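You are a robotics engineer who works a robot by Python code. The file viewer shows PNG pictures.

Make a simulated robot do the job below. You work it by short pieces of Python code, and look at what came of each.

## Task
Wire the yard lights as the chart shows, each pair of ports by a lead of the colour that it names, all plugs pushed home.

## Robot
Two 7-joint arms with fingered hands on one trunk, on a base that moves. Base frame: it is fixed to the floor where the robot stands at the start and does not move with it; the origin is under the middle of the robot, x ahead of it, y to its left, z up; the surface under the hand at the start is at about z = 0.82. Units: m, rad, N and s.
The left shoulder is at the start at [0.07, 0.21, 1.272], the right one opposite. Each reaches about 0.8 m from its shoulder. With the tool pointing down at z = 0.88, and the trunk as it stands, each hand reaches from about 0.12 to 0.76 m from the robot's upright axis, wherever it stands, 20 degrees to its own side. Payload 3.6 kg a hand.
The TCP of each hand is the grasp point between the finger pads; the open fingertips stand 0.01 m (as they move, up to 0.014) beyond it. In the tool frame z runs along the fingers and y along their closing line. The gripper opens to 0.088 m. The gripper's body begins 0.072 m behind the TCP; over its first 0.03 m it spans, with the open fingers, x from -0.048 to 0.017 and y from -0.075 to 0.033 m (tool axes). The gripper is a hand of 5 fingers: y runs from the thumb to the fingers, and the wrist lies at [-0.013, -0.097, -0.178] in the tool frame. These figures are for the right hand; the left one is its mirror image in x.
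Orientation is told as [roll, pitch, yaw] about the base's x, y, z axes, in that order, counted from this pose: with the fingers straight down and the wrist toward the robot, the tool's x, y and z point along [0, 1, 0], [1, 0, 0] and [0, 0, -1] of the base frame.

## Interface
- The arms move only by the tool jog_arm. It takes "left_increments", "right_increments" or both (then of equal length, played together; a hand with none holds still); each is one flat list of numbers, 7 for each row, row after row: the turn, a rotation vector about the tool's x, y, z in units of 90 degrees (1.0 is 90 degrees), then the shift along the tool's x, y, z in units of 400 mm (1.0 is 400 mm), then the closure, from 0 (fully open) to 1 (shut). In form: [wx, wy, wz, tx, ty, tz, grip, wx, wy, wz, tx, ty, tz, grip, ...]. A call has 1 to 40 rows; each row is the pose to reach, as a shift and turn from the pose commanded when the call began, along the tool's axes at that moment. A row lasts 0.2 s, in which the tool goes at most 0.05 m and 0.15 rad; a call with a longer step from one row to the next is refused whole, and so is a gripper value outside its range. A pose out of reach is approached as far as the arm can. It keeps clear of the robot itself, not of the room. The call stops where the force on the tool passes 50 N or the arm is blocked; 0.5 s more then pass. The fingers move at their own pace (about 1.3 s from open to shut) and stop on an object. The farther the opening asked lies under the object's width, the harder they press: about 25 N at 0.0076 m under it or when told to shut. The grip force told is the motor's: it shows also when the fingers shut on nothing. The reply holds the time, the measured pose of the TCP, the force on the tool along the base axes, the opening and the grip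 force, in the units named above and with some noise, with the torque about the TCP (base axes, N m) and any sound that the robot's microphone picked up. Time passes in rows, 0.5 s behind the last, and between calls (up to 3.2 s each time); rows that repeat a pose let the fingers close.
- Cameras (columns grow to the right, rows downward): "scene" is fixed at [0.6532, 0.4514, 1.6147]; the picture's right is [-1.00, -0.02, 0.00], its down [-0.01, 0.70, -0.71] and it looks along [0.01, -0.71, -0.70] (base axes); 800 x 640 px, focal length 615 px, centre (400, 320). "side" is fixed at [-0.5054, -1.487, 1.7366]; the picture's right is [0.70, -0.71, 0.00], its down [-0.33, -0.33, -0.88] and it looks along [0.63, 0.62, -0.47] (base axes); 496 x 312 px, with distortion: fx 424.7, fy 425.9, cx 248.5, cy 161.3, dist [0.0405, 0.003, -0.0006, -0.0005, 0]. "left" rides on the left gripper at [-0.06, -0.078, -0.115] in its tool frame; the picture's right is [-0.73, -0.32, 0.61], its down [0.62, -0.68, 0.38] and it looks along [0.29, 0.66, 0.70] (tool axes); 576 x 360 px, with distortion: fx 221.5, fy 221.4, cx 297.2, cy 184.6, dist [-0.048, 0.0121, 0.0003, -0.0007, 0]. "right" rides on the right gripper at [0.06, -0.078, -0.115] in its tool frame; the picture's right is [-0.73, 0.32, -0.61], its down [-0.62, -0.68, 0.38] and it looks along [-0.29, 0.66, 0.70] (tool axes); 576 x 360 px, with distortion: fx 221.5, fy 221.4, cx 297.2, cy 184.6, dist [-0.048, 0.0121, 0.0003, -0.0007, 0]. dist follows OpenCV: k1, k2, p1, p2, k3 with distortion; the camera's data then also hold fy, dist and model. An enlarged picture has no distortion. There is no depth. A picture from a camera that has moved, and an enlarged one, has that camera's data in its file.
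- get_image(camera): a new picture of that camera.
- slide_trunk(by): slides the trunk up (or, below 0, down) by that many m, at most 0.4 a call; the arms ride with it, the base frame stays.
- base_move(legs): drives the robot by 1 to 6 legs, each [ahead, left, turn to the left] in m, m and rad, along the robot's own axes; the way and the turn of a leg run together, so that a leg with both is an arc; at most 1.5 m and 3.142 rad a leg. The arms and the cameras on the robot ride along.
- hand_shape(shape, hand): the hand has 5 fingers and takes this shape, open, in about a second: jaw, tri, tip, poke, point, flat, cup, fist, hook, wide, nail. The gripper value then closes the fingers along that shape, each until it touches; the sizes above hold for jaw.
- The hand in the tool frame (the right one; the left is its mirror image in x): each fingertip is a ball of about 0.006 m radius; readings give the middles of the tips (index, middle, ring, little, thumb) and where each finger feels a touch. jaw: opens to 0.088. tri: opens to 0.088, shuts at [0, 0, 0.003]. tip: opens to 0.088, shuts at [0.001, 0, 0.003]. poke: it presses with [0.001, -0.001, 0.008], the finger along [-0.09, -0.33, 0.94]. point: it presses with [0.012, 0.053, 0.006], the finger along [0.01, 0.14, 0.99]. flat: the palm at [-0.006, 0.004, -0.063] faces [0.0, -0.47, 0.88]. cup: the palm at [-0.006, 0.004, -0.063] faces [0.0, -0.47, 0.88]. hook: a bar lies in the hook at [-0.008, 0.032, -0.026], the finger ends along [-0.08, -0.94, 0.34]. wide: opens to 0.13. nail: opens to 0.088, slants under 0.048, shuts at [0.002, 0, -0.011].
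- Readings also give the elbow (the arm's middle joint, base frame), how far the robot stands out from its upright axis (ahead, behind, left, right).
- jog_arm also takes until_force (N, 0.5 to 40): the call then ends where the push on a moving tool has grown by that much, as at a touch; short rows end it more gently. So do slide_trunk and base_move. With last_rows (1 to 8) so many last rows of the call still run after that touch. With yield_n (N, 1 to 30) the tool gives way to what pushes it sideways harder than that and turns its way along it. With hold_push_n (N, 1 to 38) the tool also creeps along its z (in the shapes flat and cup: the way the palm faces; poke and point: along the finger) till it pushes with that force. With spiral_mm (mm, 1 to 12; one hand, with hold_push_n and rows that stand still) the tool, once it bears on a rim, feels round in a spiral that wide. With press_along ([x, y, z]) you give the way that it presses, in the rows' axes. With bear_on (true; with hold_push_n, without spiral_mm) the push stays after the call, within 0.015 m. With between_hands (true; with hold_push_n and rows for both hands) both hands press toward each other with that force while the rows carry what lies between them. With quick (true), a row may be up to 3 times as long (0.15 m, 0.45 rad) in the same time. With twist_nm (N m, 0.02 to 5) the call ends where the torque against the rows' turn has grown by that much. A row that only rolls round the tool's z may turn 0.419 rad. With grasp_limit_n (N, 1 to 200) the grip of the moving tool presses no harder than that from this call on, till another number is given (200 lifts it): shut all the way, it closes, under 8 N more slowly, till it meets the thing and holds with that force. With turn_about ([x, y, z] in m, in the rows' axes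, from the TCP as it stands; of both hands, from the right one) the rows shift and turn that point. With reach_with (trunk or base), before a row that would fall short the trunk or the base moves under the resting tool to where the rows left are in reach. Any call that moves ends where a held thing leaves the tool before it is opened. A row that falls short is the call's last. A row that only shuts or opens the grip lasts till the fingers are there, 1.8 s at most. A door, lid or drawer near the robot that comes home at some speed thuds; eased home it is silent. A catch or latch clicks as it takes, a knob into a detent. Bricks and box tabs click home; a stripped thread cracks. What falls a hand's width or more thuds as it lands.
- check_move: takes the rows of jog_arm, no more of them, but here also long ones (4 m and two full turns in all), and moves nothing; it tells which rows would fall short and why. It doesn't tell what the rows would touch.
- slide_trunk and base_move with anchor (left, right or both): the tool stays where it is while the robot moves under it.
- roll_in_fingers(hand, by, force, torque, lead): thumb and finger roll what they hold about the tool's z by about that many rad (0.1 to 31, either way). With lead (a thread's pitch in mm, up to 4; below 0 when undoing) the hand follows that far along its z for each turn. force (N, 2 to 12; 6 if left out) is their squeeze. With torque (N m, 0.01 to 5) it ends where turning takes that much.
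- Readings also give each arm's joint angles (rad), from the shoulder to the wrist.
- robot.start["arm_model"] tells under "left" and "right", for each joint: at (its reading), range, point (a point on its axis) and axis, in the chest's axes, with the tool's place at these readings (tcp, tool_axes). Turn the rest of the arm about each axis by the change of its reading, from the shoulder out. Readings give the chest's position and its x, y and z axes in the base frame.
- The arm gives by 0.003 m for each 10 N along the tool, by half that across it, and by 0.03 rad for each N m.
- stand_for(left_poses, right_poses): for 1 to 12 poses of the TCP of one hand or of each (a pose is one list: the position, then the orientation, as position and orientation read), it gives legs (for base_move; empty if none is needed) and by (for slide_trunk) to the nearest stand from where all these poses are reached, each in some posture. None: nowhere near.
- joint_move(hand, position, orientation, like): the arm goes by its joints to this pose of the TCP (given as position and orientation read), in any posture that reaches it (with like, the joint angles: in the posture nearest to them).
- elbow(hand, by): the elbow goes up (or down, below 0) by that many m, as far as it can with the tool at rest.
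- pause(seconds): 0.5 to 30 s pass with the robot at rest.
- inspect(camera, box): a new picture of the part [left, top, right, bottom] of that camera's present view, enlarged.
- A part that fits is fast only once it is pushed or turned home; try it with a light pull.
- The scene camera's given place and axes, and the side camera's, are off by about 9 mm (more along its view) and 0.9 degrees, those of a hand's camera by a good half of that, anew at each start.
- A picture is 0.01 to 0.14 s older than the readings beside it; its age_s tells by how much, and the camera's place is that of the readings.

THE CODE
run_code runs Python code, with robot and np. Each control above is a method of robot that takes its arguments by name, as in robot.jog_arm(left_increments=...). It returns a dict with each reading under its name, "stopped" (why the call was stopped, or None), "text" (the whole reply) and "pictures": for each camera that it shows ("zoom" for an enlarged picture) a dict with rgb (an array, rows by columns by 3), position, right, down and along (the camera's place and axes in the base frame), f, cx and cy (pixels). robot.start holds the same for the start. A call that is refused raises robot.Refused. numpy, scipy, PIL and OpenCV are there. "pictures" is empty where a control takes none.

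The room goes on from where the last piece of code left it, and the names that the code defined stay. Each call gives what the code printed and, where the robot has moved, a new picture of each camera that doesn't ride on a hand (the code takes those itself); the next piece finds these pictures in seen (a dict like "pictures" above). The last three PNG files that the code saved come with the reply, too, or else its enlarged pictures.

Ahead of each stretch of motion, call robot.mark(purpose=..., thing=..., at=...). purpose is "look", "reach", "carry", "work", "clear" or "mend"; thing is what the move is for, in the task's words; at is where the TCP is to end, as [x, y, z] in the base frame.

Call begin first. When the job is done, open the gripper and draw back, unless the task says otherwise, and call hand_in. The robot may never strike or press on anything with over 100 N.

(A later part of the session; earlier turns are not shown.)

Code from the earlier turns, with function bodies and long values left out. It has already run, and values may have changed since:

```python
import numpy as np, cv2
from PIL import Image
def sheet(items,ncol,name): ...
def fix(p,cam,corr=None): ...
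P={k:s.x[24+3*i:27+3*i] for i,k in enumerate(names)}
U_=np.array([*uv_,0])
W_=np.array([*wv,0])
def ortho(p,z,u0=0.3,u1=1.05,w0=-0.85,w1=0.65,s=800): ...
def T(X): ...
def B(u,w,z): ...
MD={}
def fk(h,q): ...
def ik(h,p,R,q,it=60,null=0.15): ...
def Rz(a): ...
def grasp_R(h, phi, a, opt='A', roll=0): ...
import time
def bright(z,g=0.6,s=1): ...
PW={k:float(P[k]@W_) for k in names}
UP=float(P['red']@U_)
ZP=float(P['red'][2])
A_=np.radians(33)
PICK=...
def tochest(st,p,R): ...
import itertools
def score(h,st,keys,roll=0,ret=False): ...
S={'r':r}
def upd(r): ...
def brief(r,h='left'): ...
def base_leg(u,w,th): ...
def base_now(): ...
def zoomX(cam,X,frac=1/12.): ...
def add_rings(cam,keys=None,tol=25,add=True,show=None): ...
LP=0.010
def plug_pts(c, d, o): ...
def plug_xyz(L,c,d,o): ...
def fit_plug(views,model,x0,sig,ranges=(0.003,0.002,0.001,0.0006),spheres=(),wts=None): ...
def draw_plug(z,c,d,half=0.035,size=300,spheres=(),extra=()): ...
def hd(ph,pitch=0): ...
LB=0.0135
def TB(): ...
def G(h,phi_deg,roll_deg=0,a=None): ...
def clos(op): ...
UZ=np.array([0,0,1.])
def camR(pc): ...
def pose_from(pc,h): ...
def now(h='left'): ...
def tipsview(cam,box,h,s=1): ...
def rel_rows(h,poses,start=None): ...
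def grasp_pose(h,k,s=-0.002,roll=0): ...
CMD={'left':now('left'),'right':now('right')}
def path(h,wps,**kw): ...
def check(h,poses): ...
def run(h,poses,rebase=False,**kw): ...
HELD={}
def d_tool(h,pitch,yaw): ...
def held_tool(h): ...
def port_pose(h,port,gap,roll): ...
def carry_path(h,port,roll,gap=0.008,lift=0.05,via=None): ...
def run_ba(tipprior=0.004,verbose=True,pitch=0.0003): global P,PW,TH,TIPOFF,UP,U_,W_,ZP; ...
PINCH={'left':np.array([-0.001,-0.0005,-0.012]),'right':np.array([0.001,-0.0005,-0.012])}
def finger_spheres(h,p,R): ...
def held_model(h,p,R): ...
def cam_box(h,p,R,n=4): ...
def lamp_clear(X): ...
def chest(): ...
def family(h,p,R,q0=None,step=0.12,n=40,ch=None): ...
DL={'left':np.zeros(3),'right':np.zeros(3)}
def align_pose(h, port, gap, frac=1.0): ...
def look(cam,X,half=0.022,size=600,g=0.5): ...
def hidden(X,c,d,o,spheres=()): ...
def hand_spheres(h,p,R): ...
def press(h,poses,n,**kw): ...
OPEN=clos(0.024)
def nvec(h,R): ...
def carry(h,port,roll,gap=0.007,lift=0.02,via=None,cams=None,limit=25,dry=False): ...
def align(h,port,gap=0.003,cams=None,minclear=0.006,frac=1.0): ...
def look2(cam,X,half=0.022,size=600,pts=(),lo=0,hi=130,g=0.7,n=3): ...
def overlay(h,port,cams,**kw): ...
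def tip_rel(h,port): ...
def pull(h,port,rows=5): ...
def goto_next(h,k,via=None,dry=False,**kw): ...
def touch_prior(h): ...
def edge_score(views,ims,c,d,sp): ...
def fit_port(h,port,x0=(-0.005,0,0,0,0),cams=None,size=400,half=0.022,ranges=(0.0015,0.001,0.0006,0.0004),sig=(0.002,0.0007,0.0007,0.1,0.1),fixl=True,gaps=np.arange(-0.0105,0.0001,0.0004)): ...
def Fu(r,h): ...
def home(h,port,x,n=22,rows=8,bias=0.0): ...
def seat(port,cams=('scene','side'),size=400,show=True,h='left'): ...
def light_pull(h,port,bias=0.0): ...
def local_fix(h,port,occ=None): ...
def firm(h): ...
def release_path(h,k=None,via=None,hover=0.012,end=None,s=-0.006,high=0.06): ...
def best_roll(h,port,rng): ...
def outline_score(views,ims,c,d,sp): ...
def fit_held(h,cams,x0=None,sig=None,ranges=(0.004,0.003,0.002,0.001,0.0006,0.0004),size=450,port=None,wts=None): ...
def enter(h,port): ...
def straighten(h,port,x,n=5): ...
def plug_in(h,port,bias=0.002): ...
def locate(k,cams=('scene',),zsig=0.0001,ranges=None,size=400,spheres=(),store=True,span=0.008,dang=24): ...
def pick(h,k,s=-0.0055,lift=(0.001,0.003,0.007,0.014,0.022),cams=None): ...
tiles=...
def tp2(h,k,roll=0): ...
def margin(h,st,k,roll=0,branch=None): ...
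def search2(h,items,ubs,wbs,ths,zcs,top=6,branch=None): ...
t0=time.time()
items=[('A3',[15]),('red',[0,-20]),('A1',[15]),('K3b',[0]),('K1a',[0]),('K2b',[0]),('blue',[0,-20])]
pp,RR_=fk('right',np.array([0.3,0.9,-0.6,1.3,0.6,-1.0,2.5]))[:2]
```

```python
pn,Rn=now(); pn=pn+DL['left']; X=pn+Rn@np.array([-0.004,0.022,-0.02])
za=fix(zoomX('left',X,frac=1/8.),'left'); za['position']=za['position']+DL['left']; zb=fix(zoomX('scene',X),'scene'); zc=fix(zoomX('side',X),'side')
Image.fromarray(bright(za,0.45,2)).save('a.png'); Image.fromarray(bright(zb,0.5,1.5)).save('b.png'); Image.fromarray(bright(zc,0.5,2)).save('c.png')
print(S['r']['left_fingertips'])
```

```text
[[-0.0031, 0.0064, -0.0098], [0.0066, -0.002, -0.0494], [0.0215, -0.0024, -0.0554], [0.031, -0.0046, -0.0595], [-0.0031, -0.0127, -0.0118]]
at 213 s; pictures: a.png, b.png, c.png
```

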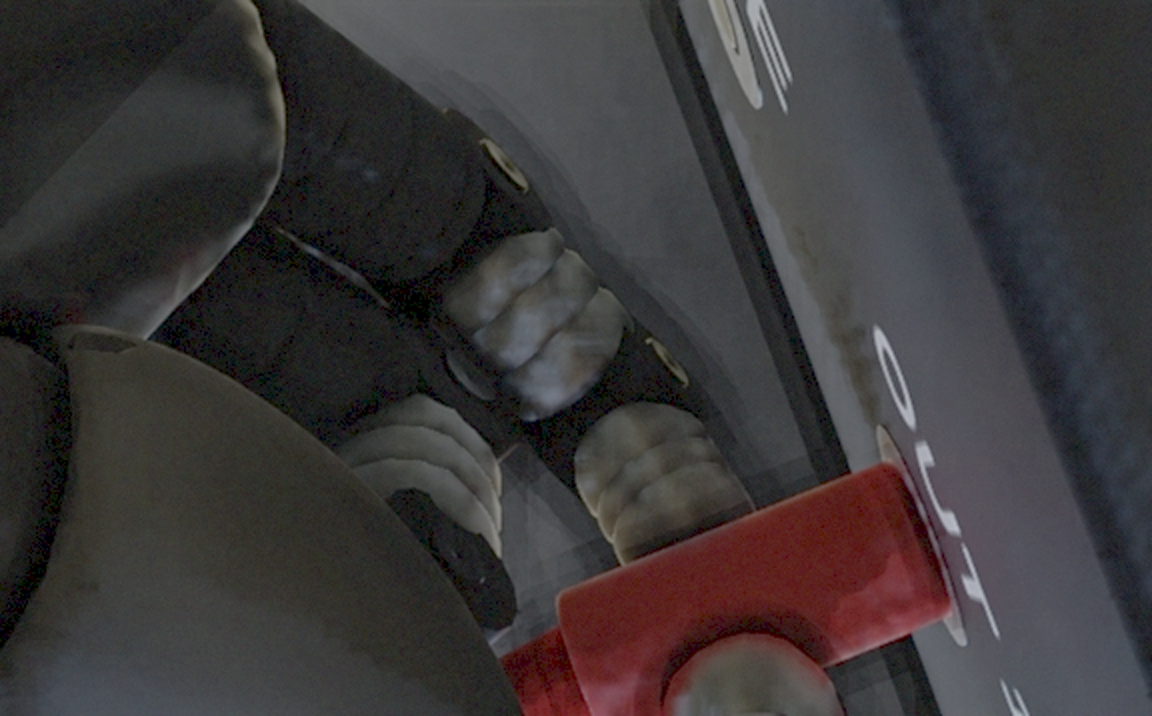

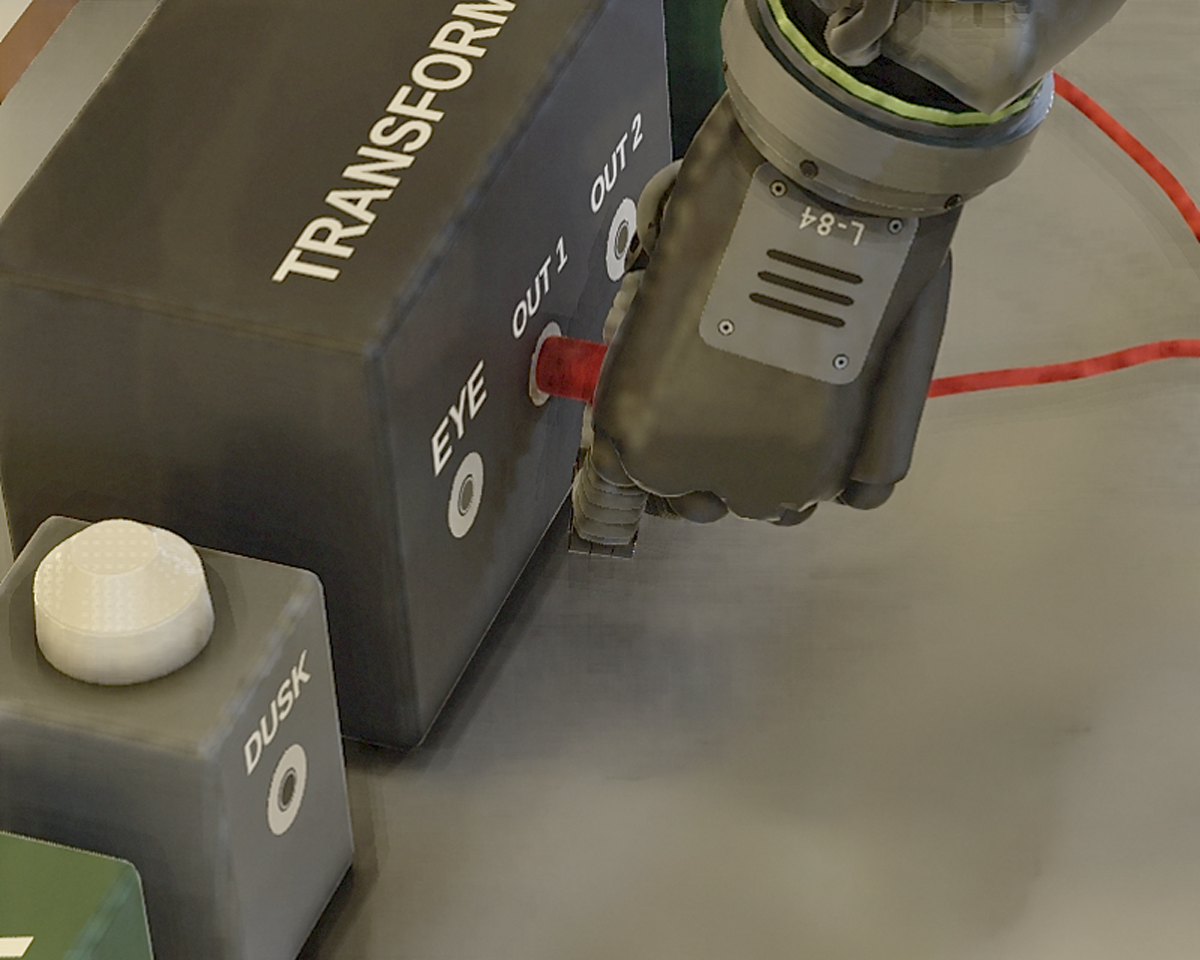

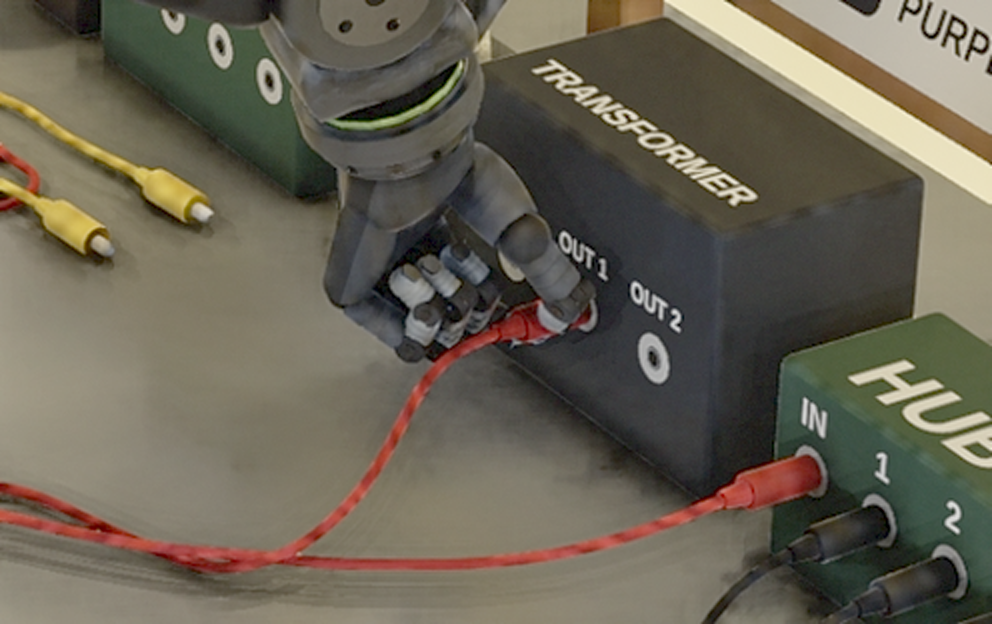

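```python
import inspect as _ins
names=[k for k,v in globals().items() if callable(v) and getattr(v,'__module__',None) in (None,'__main__','builtins') or (hasattr(v,'__code__') and not k.startswith('_'))]
pic=robot.get_image(camera='scene')['pictures']['scene']
from PIL import Image
o=ortho(fix(pic,'scene'),0.825,0.42,0.96,-0.5,0.5,1100)
print(type(o), getattr(o,'shape',None))
Image.fromarray(np.asarray(pic['rgb'])).save('b.png')
Image.fromarray(o).save('a.png')
for k,v in P.items(): print(k, T(v).round(4) if np.linalg.norm(np.asarray(v))>0 else v)
print(PINCH, HELD, DL, OPEN, LB, LP, np.degrees(A_))
```

```text
<class 'numpy.ndarray'> (594, 1100, 3)
red [0.8902 0.329  0.8666]
green [0.8902 0.2489 0.8666]
blue [0.8902 0.1688 0.8666]
AIN [0.8902 0.1006 0.8666]
A1 [0.8902 0.0626 0.8666]
A2 [0.8902 0.0246 0.8666]
A3 [ 0.8902 -0.0135  0.8666]
dusk [ 0.8902 -0.0936  0.8666]
eye [ 0.8902 -0.1867  0.8666]
out1 [ 0.8902 -0.2317  0.8666]
out2 [ 0.8902 -0.2767  0.8666]
BIN [ 0.8902 -0.3699  0.8666]
B1 [ 0.8902 -0.4079  0.8666]
B2 [ 0.8902 -0.4458  0.8666]
B3 [ 0.8902 -0.4837  0.8666]
yellow [ 0.8902 -0.5517  0.8666]
purple [ 0.8902 -0.6317  0.8666]
orange [ 0.8902 -0.7118  0.8666]
{'left': array([-0.001 , -0.0005, -0.012 ]), 'right': array([ 0.001 , -0.0005, -0.012 ])} {'left': array([ 0.00387938, -0.00338266,  0.00294117, -0.10540786,  0.02272076])} {'left': array([-6.48349159e-05, -1.03169133e-03,  3.06038077e-04]), 'right': array([0., 0., 0.])} 0.7272727272727273 0.0135 0.01 33.0
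at 213 s; pictures: b.png, a.png
```

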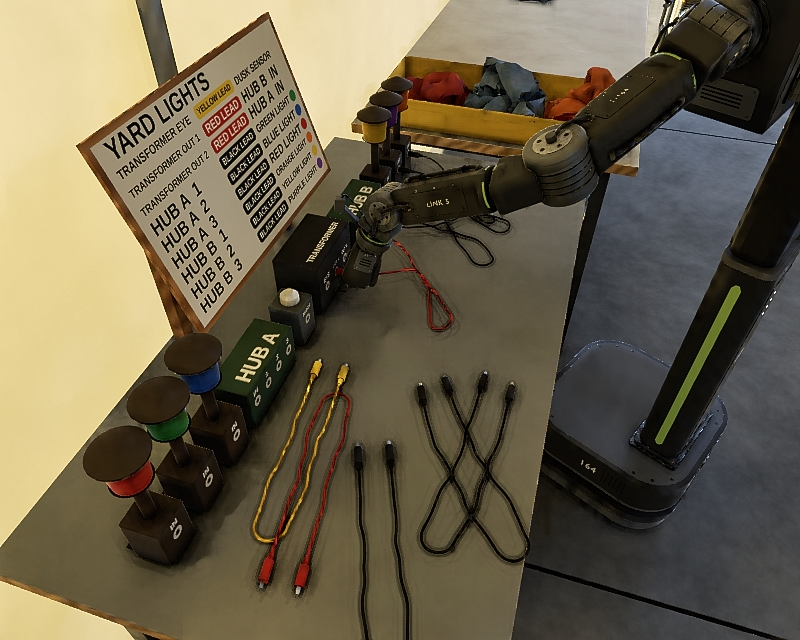

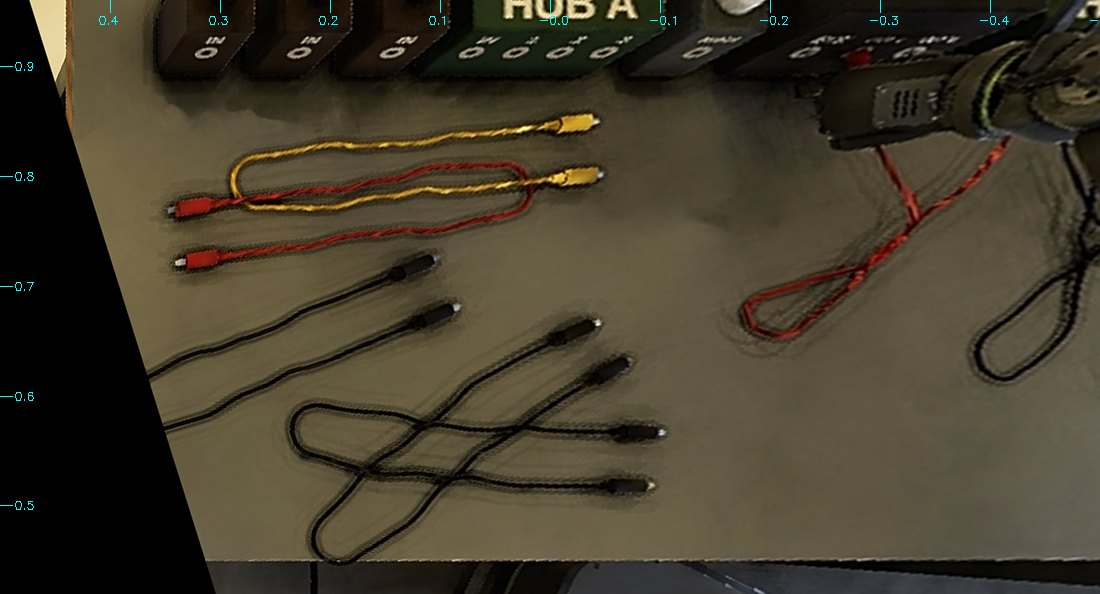

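```python
import time
t0=time.time()
PICK['Y1o']=(PICK['Y1'][0],PICK['Y1'][1],-64,0.8275)
search2('left',[('Y2',[0]),('Y1',[0]),('Y1o',[0]),('eye',[-35]),('dusk',[-20,-35])],[0.19,0.22],[-0.45,-0.40,-0.35,-0.30,-0.25],[-15,-25,-35],[1.2783],top=14,branch=-1)
print(time.time()-t0)
for k in ('out1','BIN'): print(k,margin('left',(0.19,-0.6175,-25,1.2783),k,-35,-1))
print(base_now())
```

```text
0.14 (0.19, -0.35, -25, 1.2783) {'Y2': (0.36, 0), 'Y1': (0.18, 0), 'Y1o': (0.38, 0), 'eye': (0.14, -35), 'dusk': (0.3, -35)}
0.14 (0.22, -0.4, -25, 1.2783) {'Y2': (0.32, 0), 'Y1': (0.14, 0), 'Y1o': (0.36, 0), 'eye': (0.18, -35), 'dusk': (0.36, -35)}
0.12 (0.19, -0.3, -15, 1.2783) {'Y2': (0.41, 0), 'Y1': (0.23, 0), 'Y1o': (0.39, 0), 'eye': (0.12, -35), 'dusk': (0.24, -35)}
0.1 (0.19, -0.25, -15, 1.2783) {'Y2': (0.47, 0), 'Y1': (0.31, 0), 'Y1o': (0.44, 0), 'eye': (0.1, -35), 'dusk': (0.16, -35)}
0.1 (0.22, -0.35, -15, 1.2783) {'Y2': (0.41, 0), 'Y1': (0.24, 0), 'Y1o': (0.42, 0), 'eye': (0.1, -35), 'dusk': (0.41, -35)}
0.1 (0.22, -0.35, -25, 1.2783) {'Y2': (0.44, 0), 'Y1': (0.3, 0), 'Y1o': (0.46, 0), 'eye': (0.1, -35), 'dusk': (0.26, -35)}
0.09 (0.19, -0.35, -15, 1.2783) {'Y2': (0.32, 0), 'Y1': (0.09, 0), 'Y1o': (0.32, 0), 'eye': (0.17, -35), 'dusk': (0.36, -35)}
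0.08 (0.19, -0.3, -25, 1.2783) {'Y2': (0.46, 0), 'Y1': (0.3, 0), 'Y1o': (0.46, 0), 'eye': (0.08, -35), 'dusk': (0.21, -35)}
0.08 (0.22, -0.4, -15, 1.2783) {'Y2': (0.3, 0), 'Y1': (0.08, 0), 'Y1o': (0.32, 0), 'eye': (0.17, -35), 'dusk': (0.45, -35)}
0.05 (0.22, -0.3, -15, 1.2783) {'Y2': (0.49, 0), 'Y1': (0.34, 0), 'Y1o': (0.48, 0), 'eye': (0.05, -35), 'dusk': (0.16, -35)}
0.04 (0.22, -0.25, -15, 1.2783) {'Y2': (0.55, 0), 'Y1': (0.41, 0), 'Y1o': (0.53, 0), 'eye': (0.04, -35), 'dusk': (0.09, -35)}
0.03 (0.19, -0.25, -25, 1.2783) {'Y2': (0.53, 0), 'Y1': (0.38, 0), 'Y1o': (0.51, 0), 'eye': (0.03, -35), 'dusk': (0.13, -35)}
0.02 (0.22, -0.3, -25, 1.2783) {'Y2': (0.53, 0), 'Y1': (0.4, 0), 'Y1o': (0.53, 0), 'eye': (0.02, -35), 'dusk': (0.17, -35)}
-0.04 (0.22, -0.25, -25, 1.2783) {'Y2': (0.6, 0), 'Y1': (0.47, 0), 'Y1o': (0.59, 0), 'eye': (-0.04, -35), 'dusk': (0.09, -35)}
3.7914915084838867
out1 (np.float64(0.2991104901375087), array([ 0.71966851,  1.27172957, -1.31062196,  0.99851748,  1.45704799,
       -0.59914043,  2.13308822]))
BIN (np.float64(0.2807920075108292), array([ 0.23242637,  0.85593785, -0.22055305,  1.29902163,  0.62770288,
       -1.13292799,  2.31364068]))
(array([ 0.1903, -0.6175]), -25.09)
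at 213 s; pictures: none, as the robot has not moved
```

```python
print(MD['left']['lim'].round(2).tolist())
def fam_margin(h,st,k,roll=0,pose_=None):
    p,R=pose_ or tp2(h,k,roll); ub,wb,th,zc=st
    f=family(h,p,R,ch=(np.array([ub,wb,zc]),Rz(np.radians(th))),n=25)
    f=[x for x in f if x[0][5]<0]
    if not f: return -1,None
    b=max(f,key=lambda x:min(x[1],(x[0][3]-0.5)*0.6)); return round(float(min(b[1],(b[0][3]-0.5)*0.6)),2),b[0].round(2)
t0=time.time()
for st in [(0.19,-0.35,-25,1.2783),(0.19,-0.38,-28,1.2783),(0.21,-0.38,-25,1.2783),(0.19,-0.35,-20,1.2783),(0.19,-0.35,-25,1.33),(0.19,-0.35,-25,1.23)]:
    print(st)
    for k,ro in [('Y2',0),('Y1',0),('eye',-35),('dusk',-35),('dusk',-15)]:
        print('   ',k,ro,*fam_margin('left',st,k,ro))
print(time.time()-t0)
```

```text
[[-1.15, 2.97], [-0.4, 2.57], [-2.57, 2.57], [0.03, 2.51], [-2.86, 2.86], [-1.41, 1.41], [-3.0, 3.0]]
(0.19, -0.35, -25, 1.2783)
    Y2 0 0.36 [-0.2   1.13 -0.29  1.1   2.49 -0.38 -0.6 ]
    Y1 0 0.18 [ 0.24  1.1  -0.71  0.8   2.66 -0.49 -0.72]
    eye -35 0.3 [ 0.56  0.95 -0.84  1.35  0.72 -1.08  2.7 ]
    dusk -35 0.46 [ 0.46  1.11 -0.8   1.29  0.89 -0.92  2.54]
    dusk -15 0.31 [ 0.63 -0.09  1.02  1.31 -0.77 -1.05  1.36]
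(0.19, -0.38, -28, 1.2783)
    Y2 0 0.29 [-0.34  1.06 -0.03  0.99  2.42 -0.52 -0.66]
    Y1 0 0.08 [ 0.17  1.1  -0.62  0.63  2.76 -0.63 -0.84]
    eye -35 0.34 [ 0.39  1.05 -0.67  1.38  0.76 -1.04  2.66]
    dusk -35 0.47 [ 0.41  1.25 -0.88  1.28  1.03 -0.78  2.53]
    dusk -15 0.41 [ 1.29  0.01  2.08  1.33 -1.17 -0.45  0.65]
(0.21, -0.38, -25, 1.2783)
    Y2 0 0.35 [-0.35  1.07 -0.06  1.08  2.39 -0.47 -0.62]
    Y1 0 0.17 [ 0.08  1.09 -0.48  0.78  2.57 -0.57 -0.73]
    eye -35 0.31 [ 0.41  1.02 -0.71  1.44  0.72 -1.07  2.69]
    dusk -35 0.49 [ 0.22  1.14 -0.54  1.35  0.87 -0.92  2.48]
    dusk -15 0.35 [ 1.35 -0.06  2.14  1.4  -1.11 -0.4   0.53]
(0.19, -0.35, -20, 1.2783)
    Y2 0 0.34 [ 0.09  1.12 -0.57  1.07  2.41 -0.38 -0.53]
    Y1 0 0.14 [ 0.47  1.03 -0.91  0.74  2.59 -0.5  -0.67]
    eye -35 0.3 [ 0.75  0.86 -1.05  1.27  0.75 -1.06  2.7 ]
    dusk -35 0.43 [ 0.74  1.03 -1.12  1.22  0.93 -0.89  2.55]
    dusk -15 0.32 [ 0.61 -0.09  0.83  1.24 -0.75 -1.08  1.48]
(0.19, -0.35, -25, 1.33)
    Y2 0 0.19 [ 0.01  0.98 -0.43  0.82  2.59 -0.48 -0.83]
    Y1 0 -1 None
    eye -35 0.39 [ 0.48  0.81 -0.72  1.17  0.62 -1.    2.61]
    dusk -35 0.36 [ 0.74  1.07 -1.34  1.11  1.02 -0.68  2.64]
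    dusk -15 0.38 [ 0.5   0.03  0.83  1.13 -0.66 -1.    1.59]
(0.19, -0.35, -25, 1.23)
    Y2 0 0.47 [-0.44  1.2  -0.01  1.29  2.22 -0.37 -0.3 ]
    Y1 0 0.32 [ 0.05  1.22 -0.49  1.03  2.44 -0.44 -0.45]
    eye -35 0.24 [ 0.69  1.06 -0.96  1.47  0.82 -1.14  2.76]
    dusk -35 0.42 [ 0.54  1.22 -0.85  1.42  0.96 -0.99  2.58]
    dusk -15 0.32 [ 1.52 -0.09  2.2   1.45 -1.4  -0.35  0.7 ]
4.433833837509155
at 213 s; pictures: none, as the robot has not moved
```

```python
h='left'
del PICK['Y1o']
ST2=(0.20,-0.35,-25); (ub,wb),th=base_now(); dB=(ST2[0]-ub)*U_+(ST2[1]-wb)*W_
pg,Rg=grasp_pose(h,'Y2',s=-0.006)
pe=pg-dB+0.085*UZ; print(T(pe))
for via in ([(B(0.775,-0.25,0.925),G(h,-40,-25),OPEN)],[(B(0.775,-0.25,0.925),G(h,-45,-15),OPEN)],[]):
    ps=release_path(h,via=via,end=[(pe,Rg,OPEN)])
    print(len(ps),check(h,ps))
print(base_leg(*ST2))
```

```text
[ 0.78881467 -0.28891646  0.90189131]
20 every row is in reach
20 every row is in reach
20 every row is in reach
[-0.1044636763138759, 0.24650384002514047, 0.0015582667303203346]
at 213 s; pictures: scene, side
```

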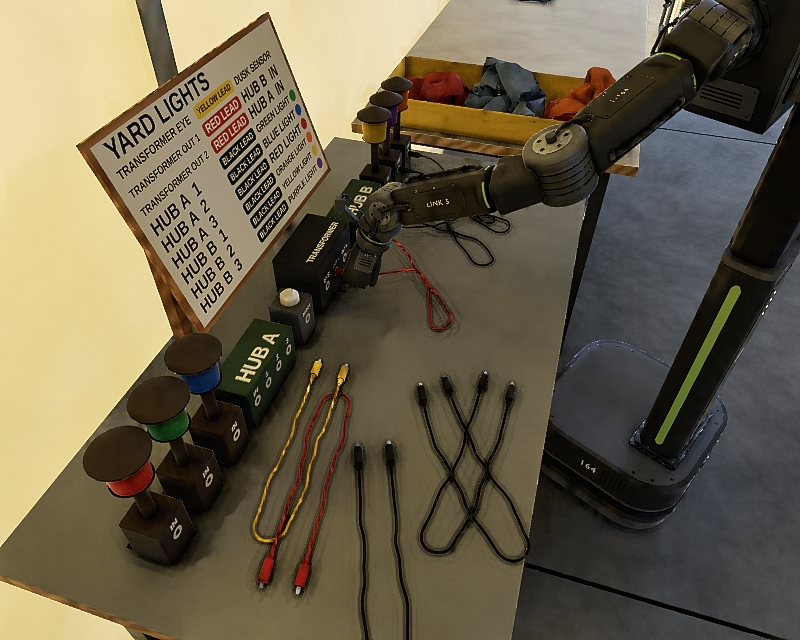

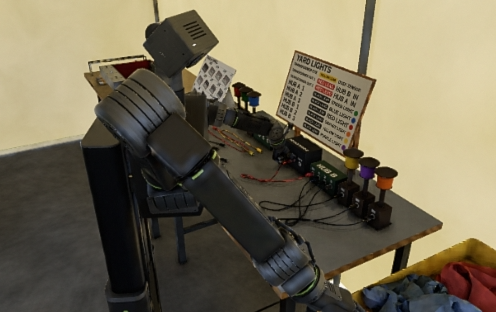

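```python
pe=pg-dB+0.09*UZ
ps=release_path(h,via=[(B(0.775,-0.25,0.925),G(h,-45,-20),OPEN)],end=[(pe,Rg,OPEN)])
c=check(h,ps); print(c)
if c=='every row is in reach':
    robot.mark(purpose='clear',thing='plug of the red lead in TRANSFORMER OUT 1',at=list(pe))
    r=run(h,ps)
    if not r['stopped']:
        t=seat('out1')+seat('BIN')
        robot.mark(purpose='reach',thing='plug of the yellow lead',at=list(pe+dB))
        r=upd(robot.base_move(legs=[base_leg(*ST2)])); brief(r,h); print(base_now())
        for hh in ('left','right'): CMD[hh]=now(hh)
        DL[h]=np.zeros(3)
        t+=locate('Y2',(h,),size=400,spheres=finger_spheres(h,*now(h)),dang=12)
        sheet(t,3,'a.png')
```

```text
every row is in reach
t 218.0 stop None tcp(u,w,z) [ 0.7887 -0.2896  0.9061] F [ 0.3 -0.  -0.3] open 0.0246 grip 0.0 q [0.417, 1.616, -1.302, 1.449, 0.569, 0.269, 1.792]
   left joints allow a turn about the tool's z of: [1.047, -0.175]
   now [ 0.7879 -0.2899  0.9071] now-cmd mm [-0.9 -0.9  0.2] deg [-0.02  0.22  0.19]
out1 gap,w,z mm [-0.62 -0.19  0.06] yaw,pitch [2.5 0.8]
BIN gap,w,z mm [-0.4  -0.21 -0.33] yaw,pitch [-0.  -1.4]
t 220.4 stop None tcp(u,w,z) [ 0.7918 -0.018   0.9062] F [ 1.4 -0.2 -0.1] open 0.0246 grip 0.0 q [0.417, 1.616, -1.3, 1.449, 0.569, 0.269, 1.794]
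(array([ 0.1965, -0.3546]), -24.8)
Y2 ('left',) [ 0.7978 -0.0217  0.8275] -84.4 score 2.17
at 220 s; pictures: scene, side, a.png
```

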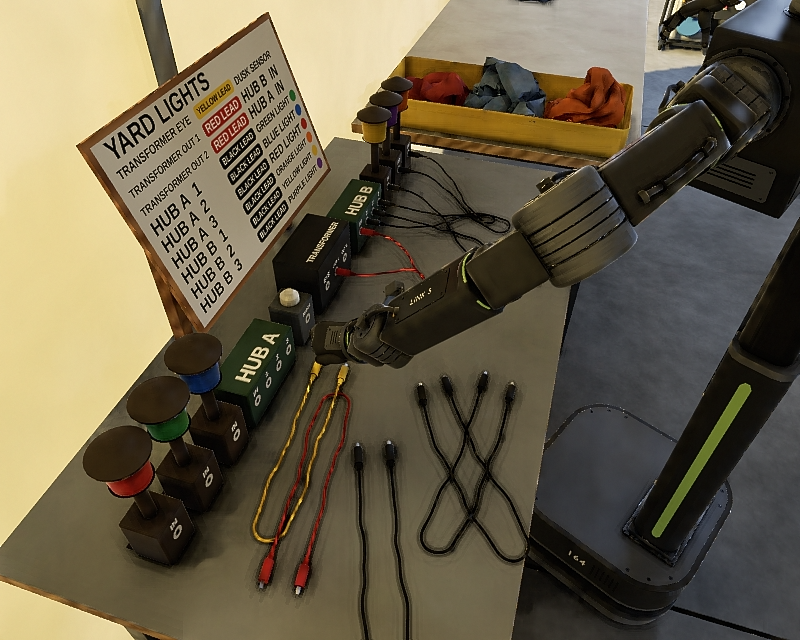

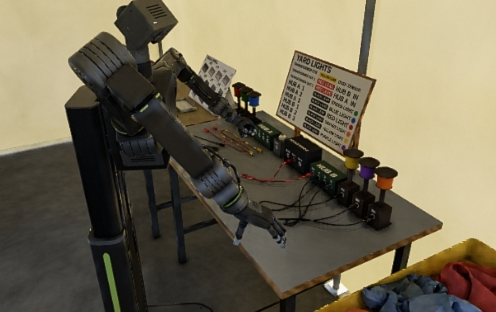

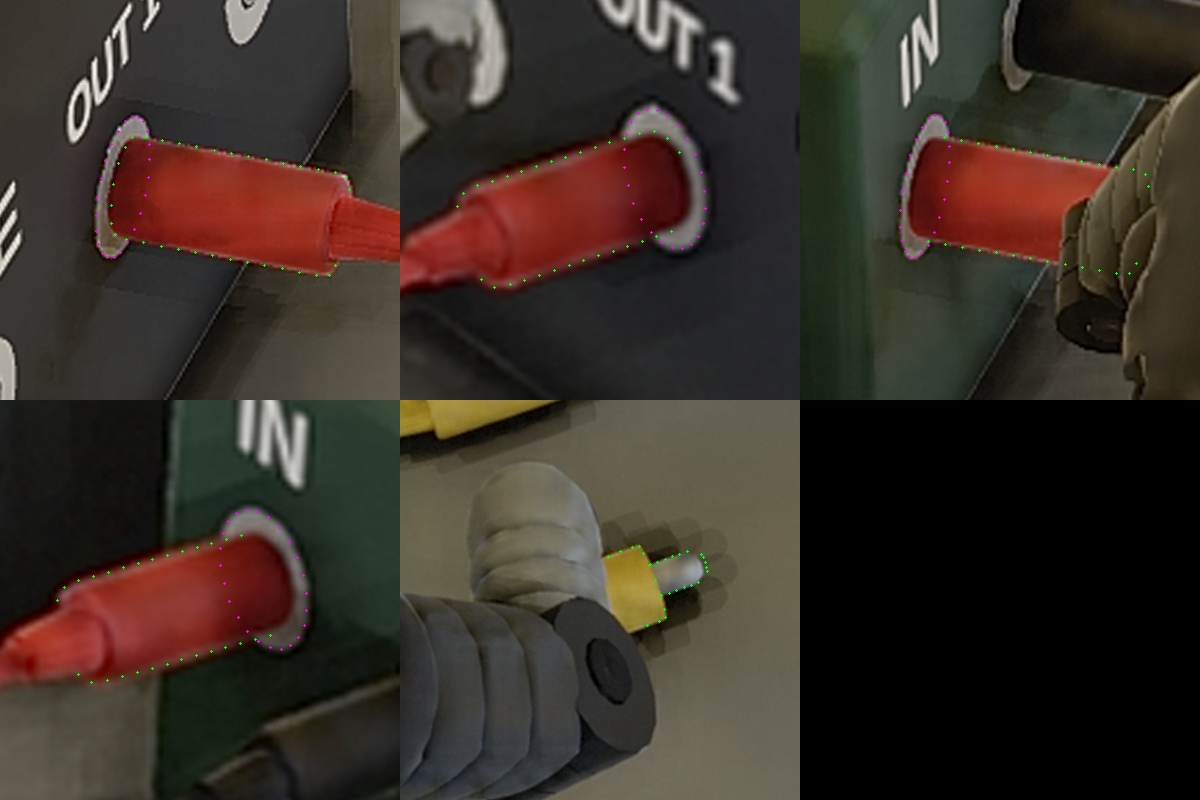

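```python
add_rings('left',add=False)
pg,Rg=grasp_pose(h,'Y2',s=-0.006); pg[2]+=0.8288-PICK['Y2'][3]
ps=path(h,[(pg+0.05*UZ,Rg,OPEN),(pg+0.012*UZ,Rg,OPEN)],vp=0.03); ps+=[ps[-1]]
c=check(h,ps+[(pg,Rg,OPEN)]); print(len(ps),c)
if c=='every row is in reach':
    robot.mark(purpose='reach',thing='plug of the yellow lead',at=list(ps[-1][0]))
    r=run(h,ps)
    t=locate('Y2',(h,),size=450,spheres=finger_spheres(h,*now(h)),dang=12)
    add_rings('left',add=False)
    sheet(t+[cv2.resize(np.asarray(robot.get_image(camera=h)['pictures'][h]['rgb']),(720,450))[:,135:585]],2,'a.png')
```

```text
Traceback (most recent call last):
  File "code106", line 1, in <module>
    add_rings('left',add=False)
    ~~~~~~~~~^^^^^^^^^^^^^^^^^^
  File "code20", line 23, in add_rings
    d=(P[k]-ff['position'])@ff['along']
       ~^^^
KeyError: 'save'
at 220 s; pictures: none, as the robot has not moved
```

```python
names=list(P.keys()); print(names)
add_rings('left',add=False)
pg,Rg=grasp_pose(h,'Y2',s=-0.006); pg[2]+=0.8288-PICK['Y2'][3]
ps=path(h,[(pg+0.05*UZ,Rg,OPEN),(pg+0.012*UZ,Rg,OPEN)],vp=0.03); ps+=[ps[-1]]
c=check(h,ps+[(pg,Rg,OPEN)]); print(len(ps),c)
if c=='every row is in reach':
    robot.mark(purpose='reach',thing='plug of the yellow lead',at=list(ps[-1][0]))
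    r=run(h,ps)
    t=locate('Y2',(h,),size=450,spheres=finger_spheres(h,*now(h)),dang=12)
    add_rings('left',add=False)
    sheet(t+[cv2.resize(np.asarray(robot.get_image(camera=h)['pictures'][h]['rgb']),(720,450))[:,135:585]],2,'a.png')
```

```text
['red', 'green', 'blue', 'AIN', 'A1', 'A2', 'A3', 'dusk', 'eye', 'out1', 'out2', 'BIN', 'B1', 'B2', 'B3', 'yellow', 'purple', 'orange']
left {'dusk': [0.3, 0.8], 'eye': [0.3, 0.8], 'out2': [0.5, 0.9]}
5 every row is in reach
t 221.8 stop None tcp(u,w,z) [ 0.7979 -0.023   0.8305] F [-0.5  0.4  0.7] open 0.0246 grip 0.1 q [0.375, 1.379, -1.311, 1.171, 0.618, 0.353, 1.681]
   left joints allow a turn about the tool's z of: [0.698, -0.349]
   now [ 0.7973 -0.021   0.8308] now-cmd mm [-1.   0.3  0.6] deg [ 0.13 -0.11  0.15]
Y2 ('left',) [ 0.7984 -0.0206  0.8275] -85.0 score 2.07
left {'blue': [-0.1, -0.3], 'AIN': [-0.1, -0.2], 'A1': [-0.1, -0.1], 'A2': [-0.0, -0.0], 'dusk': [-0.1, 0.2], 'eye': [-0.2, 0.2], 'out2': [-0.1, 0.4]}
at 222 s; pictures: scene, side, a.png
```

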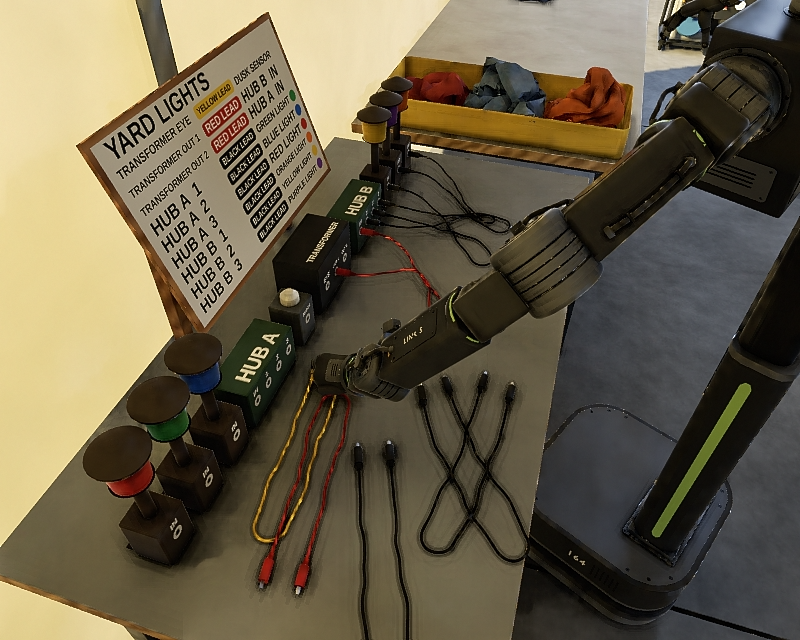

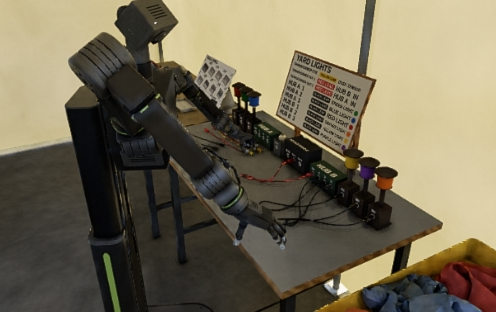

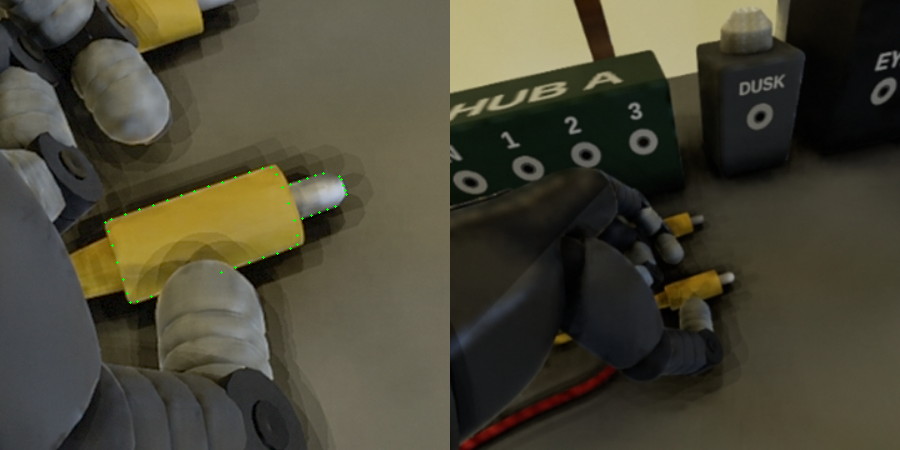

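```python
t=pick(h,'Y2')
if t:
    sheet(t,2,'a.png'); firm(h)
    for via in (None,[(B(0.79,-0.09,0.885),G(h,-45,-25))],[(B(0.79,-0.09,0.885),G(h,-50,-35))],[(B(0.79,-0.09,0.885),G(h,-30,-10))]):
        carry(h,'eye',-35,via=via,dry=True)
```

```text
t 223.9 stop stopped in row 8 (left hand): the force on the tool changed by as much as was asked; the commanded pose now lies on the row's line, as far along as the tool got tcp(u,w,z) [ 0.8006 -0.0218  0.8179] F [1.1 0.2 2.9] open 0.0246 grip 0.1 q [0.394, 1.335, -1.332, 1.105, 0.571, 0.377, 1.712]
   left joints allow a turn about the tool's z of: [0.524, -0.349] | stopped in row 8 (left hand): the force on the tool changed by as much as was asked; the commanded pose now lies on the row's line, as far along as the tool got
   now [ 0.7989 -0.0222  0.8187] now-cmd mm [-0.7 -1.2  4.5] deg [0.26 0.05 0.17]
touch height 0.5
t 225.2 stop None tcp(u,w,z) [ 0.8002 -0.0227  0.8185] F [1.2 1.  4.1] open 0.0074 grip 5.9 q [0.393, 1.332, -1.33, 1.101, 0.572, 0.377, 1.71]
   left_mean force: [-0.37, 0.33, 3.49] | left_touch: [[-0.0028, 0.004, -0.0105], -, -, -, [-0.001, -0.009, -0.0105]] | right_mean force: [-0.06, -0.17, -0.01] | left joints allow a turn about the tool's z of: [0.524, -0.349]
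   now [ 0.8001 -0.0223  0.8183] now-cmd mm [ 1.2 -0.1  0.8] deg [ 0.02 -0.09 -0.03]
t 226.9 stop None tcp(u,w,z) [ 0.8006 -0.023   0.8381] F [0.5 0.1 0.2] open 0.0062 grip 5.6 q [0.401, 1.398, -1.325, 1.192, 0.571, 0.347, 1.726]
   left_touch: [[-0.0024, 0.0041, -0.0092], -, -, -, [-0.0009, -0.0091, -0.0113]] | left joints allow a turn about the tool's z of: [0.698, -0.349]
   now [ 0.8003 -0.0226  0.8394] now-cmd mm [ 1.4 -0.4 -0.1] deg [-0.17 -0.08  0.02]
touch prior [ -2.5   0.  -10.3]
held s,y,n mm [ 3.  -3.   0.8] pitch,yaw [5.5 1.8] tip [ 0.8002 -0.0453  0.8471] dir [ 0.12  -0.988 -0.098]
18 every row is in reach lamp clearance 229
18 every row is in reach lamp clearance 228
19 left hand would fall short: row 5, 6, 7, 8, 9, 10, 11, 12, 13 (row 5: joint 3, 7 at its end (1 is at the shoulder); short by 0.005 m and 0.052 rad; another posture of the arm reaches the last pose; with reach_with the robot looks for a place from which the rows are in reach)
left fingertips at the last pose, as now bent (base frame): [[0.795, -0.415, 0.86], [0.772, -0.399, 0.889], [0.756, -0.398, 0.89], [0.746, -0.396, 0.889], [0.789, -0.43, 0.871]] lamp clearance 225
18 every row is in reach lamp clearance 230
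at 227 s; pictures: scene, side, a.png
```

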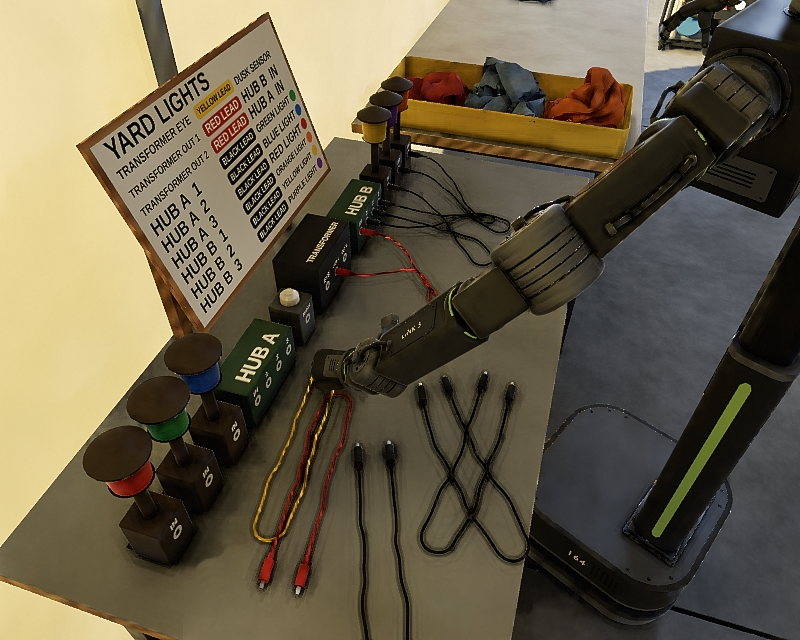

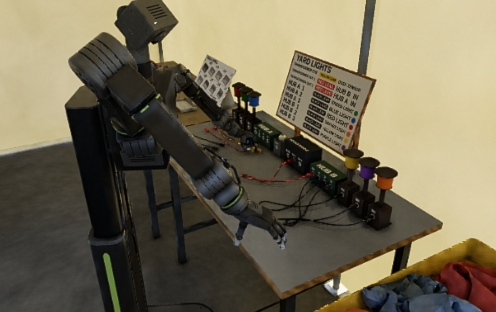

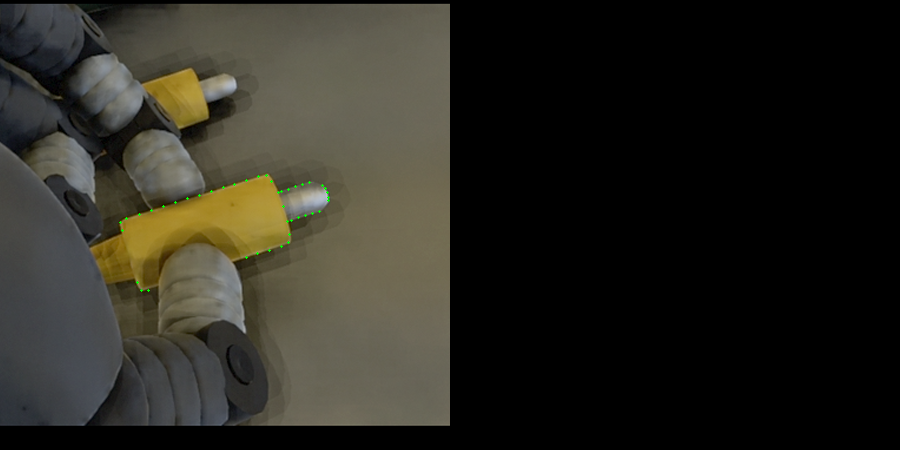

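```python
t=carry(h,'eye',-35,via=[(B(0.795,-0.10,0.875),G(h,-40,-18))])
if t: sheet(t,2,'a.png')
```

```text
18 every row is in reach lamp clearance 229
t 232.5 stop None tcp(u,w,z) [ 0.8597 -0.1903  0.8552] F [-0.6 -0.5  0.4] open 0.0041 grip 13.3 q [0.29, 0.805, -0.382, 1.468, 0.538, -1.272, 2.571]
   left_touch: [[-0.0016, 0.004, -0.0075], -, -, -, [-0.0022, -0.0096, -0.0095]] | left joints allow a turn about the tool's z of: [1.745, -1.047]
   now [ 0.8586 -0.1905  0.8561] now-cmd mm [-0.4 -0.4  0.6] deg [-0.24 -0.15 -0.14]
[-0.0042, 0.0071, -0.0092] [-0.0019, -0.012, -0.0114]
rings {'dusk': 48, 'eye': 48, 'out1': 19} DL mm [ 1.3 -0.4  1. ] res 0.27
touch prior [-2.8 -1.3 -2.5]
starts [(3.34, -10), (4.36, -4), (4.38, -4), (4.37, -4), (4.3, -3)]
held s,y,n mm [ 3.8 -2.1 -0.8] pitch,yaw [-3.6 -3.7] tip ('rel mm', array([-6. , -1.8, -0.7])) dir [ 0.999 -0.036  0.008]
at 233 s; pictures: scene, side, a.png
```

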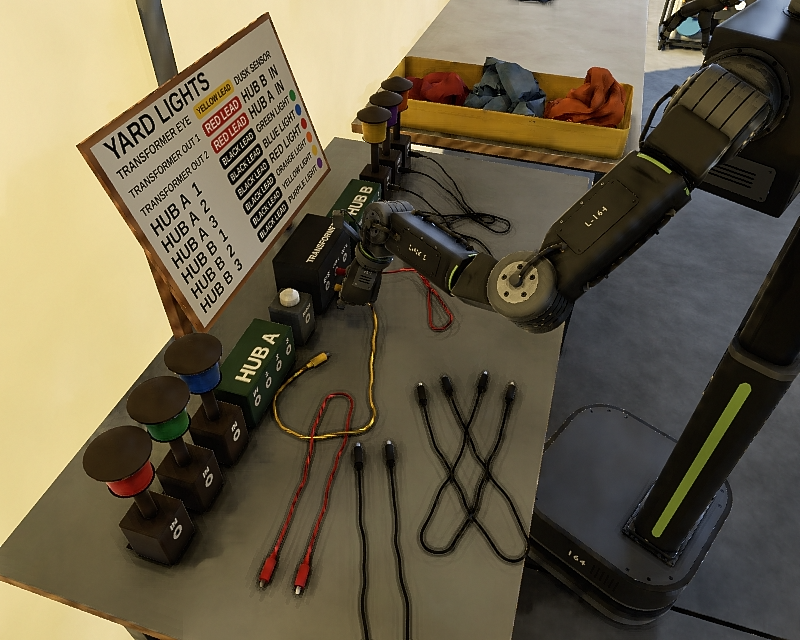

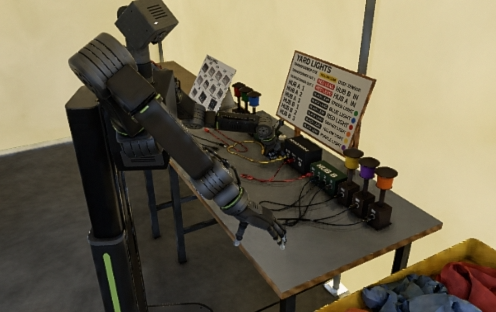

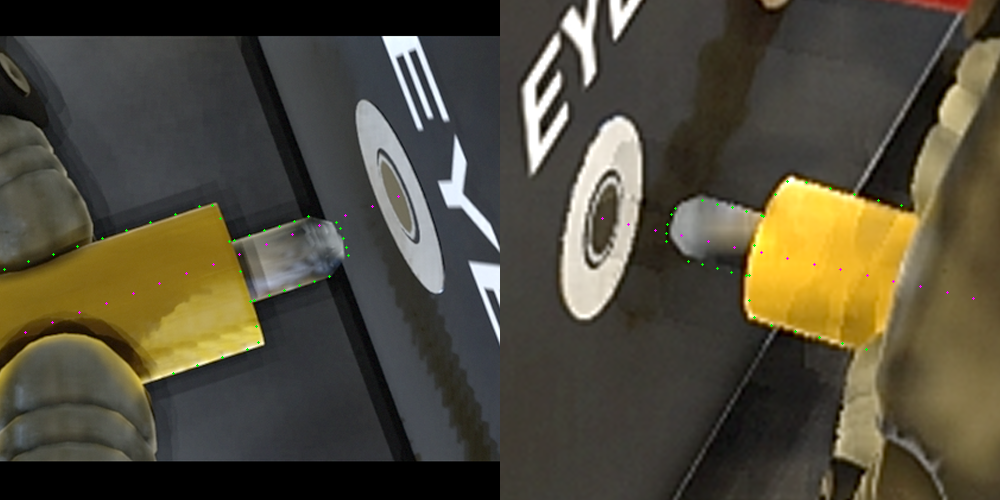

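```python
t=fit_held(h,(h,'scene'),port='eye',ranges=(0.003,0.002,0.0015,0.001,0.0006,0.0005)); sheet(t,2,'b.png')
print(tip_rel(h,'eye'))
```

```text
rings {'dusk': 48, 'eye': 48, 'out1': 19} DL mm [ 1.3 -0.4  1. ] res 0.27
touch prior [-2.8 -1.3 -2.5]
starts [(3.37, -10), (4.38, -4), (4.41, -4), (4.4, -4), (4.36, -3)]
held s,y,n mm [ 3.8 -2.1 -0.8] pitch,yaw [-3.7 -3.8] tip ('rel mm', array([-6.1, -1.8, -0.7])) dir [ 0.999 -0.036  0.009]
(array([-0.00605356, -0.00182819, -0.00069481]), array([ 0.99932048, -0.03566674,  0.00929842]))
at 233 s; pictures: b.png
```

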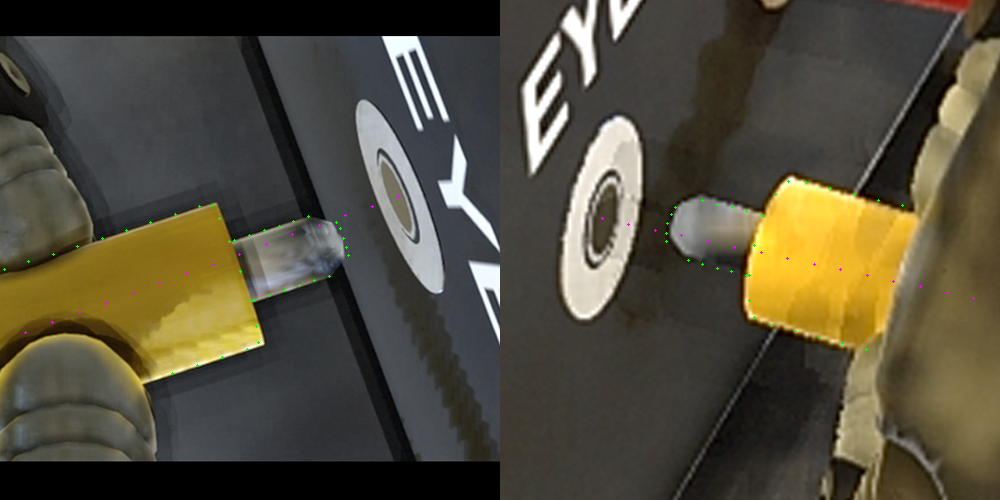

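```python
def refine_held(h,port,cams=None):
    p,R=now(h); p=p+DL[h]; m=held_model(h,p,R); x=HELD[h].copy(); c,d=m(x); views=[]
    for cm in cams or (h,'scene'):
        zs=[zoomX(cm,c+0.014*d,frac=1/6. if cm==h else 1/12.) for i in range(3)]
        v=fix(zs[0],cm); v['rgb']=np.mean([np.asarray(q['rgb']).astype(np.float32) for q in zs],0)
        if cm==h: v['position']=v['position']+DL[h]
        views.append(v)
    sp=hand_spheres(h,p,R); ims=[cv2.GaussianBlur(np.sqrt(v['rgb']+4),(0,0),1.0) for v in views]; res=[]
    los=c-views[0]['position']; los/=np.linalg.norm(los); J=np.array([(m(x+np.eye(5)[i]*1e-3)[0]-c)/1e-3 for i in range(3)]).T
    for dz in (-0.0016,-0.0008,0,0.0008,0.0016):
        xs=x.copy(); xs[:3]+=np.linalg.solve(J,los*dz)
        xs=fit_plug(views,m,xs,(0.002,0.002,0.002,0.1,0.1),(0.001,0.0006,0.0004),sp); res.append((outline_score(views,ims,*m(xs),sp),xs))
    print([round(s,2) for s,_ in res]); x=max(res,key=lambda a:a[0])[1]; HELD[h]=x; t,d=tip_rel(h,port)
    print('held',(x[:3]*1000).round(1),np.degrees(x[3:]).round(1),'tip rel mm',(t*1000).round(1),'dir',d.round(3))
    return overlay(h,port,cams or (h,'scene'),size=500)
sheet(refine_held(h,'eye'),2,'b.png')
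```

```text
[4.41, 4.4, 4.38, 4.38, 4.38]
held [ 3.8 -2.1 -0.9] [-4.2 -4.1] tip rel mm [-6.  -1.8 -0.5] dir [ 0.999 -0.036  0.02 ]
at 233 s; pictures: b.png
```

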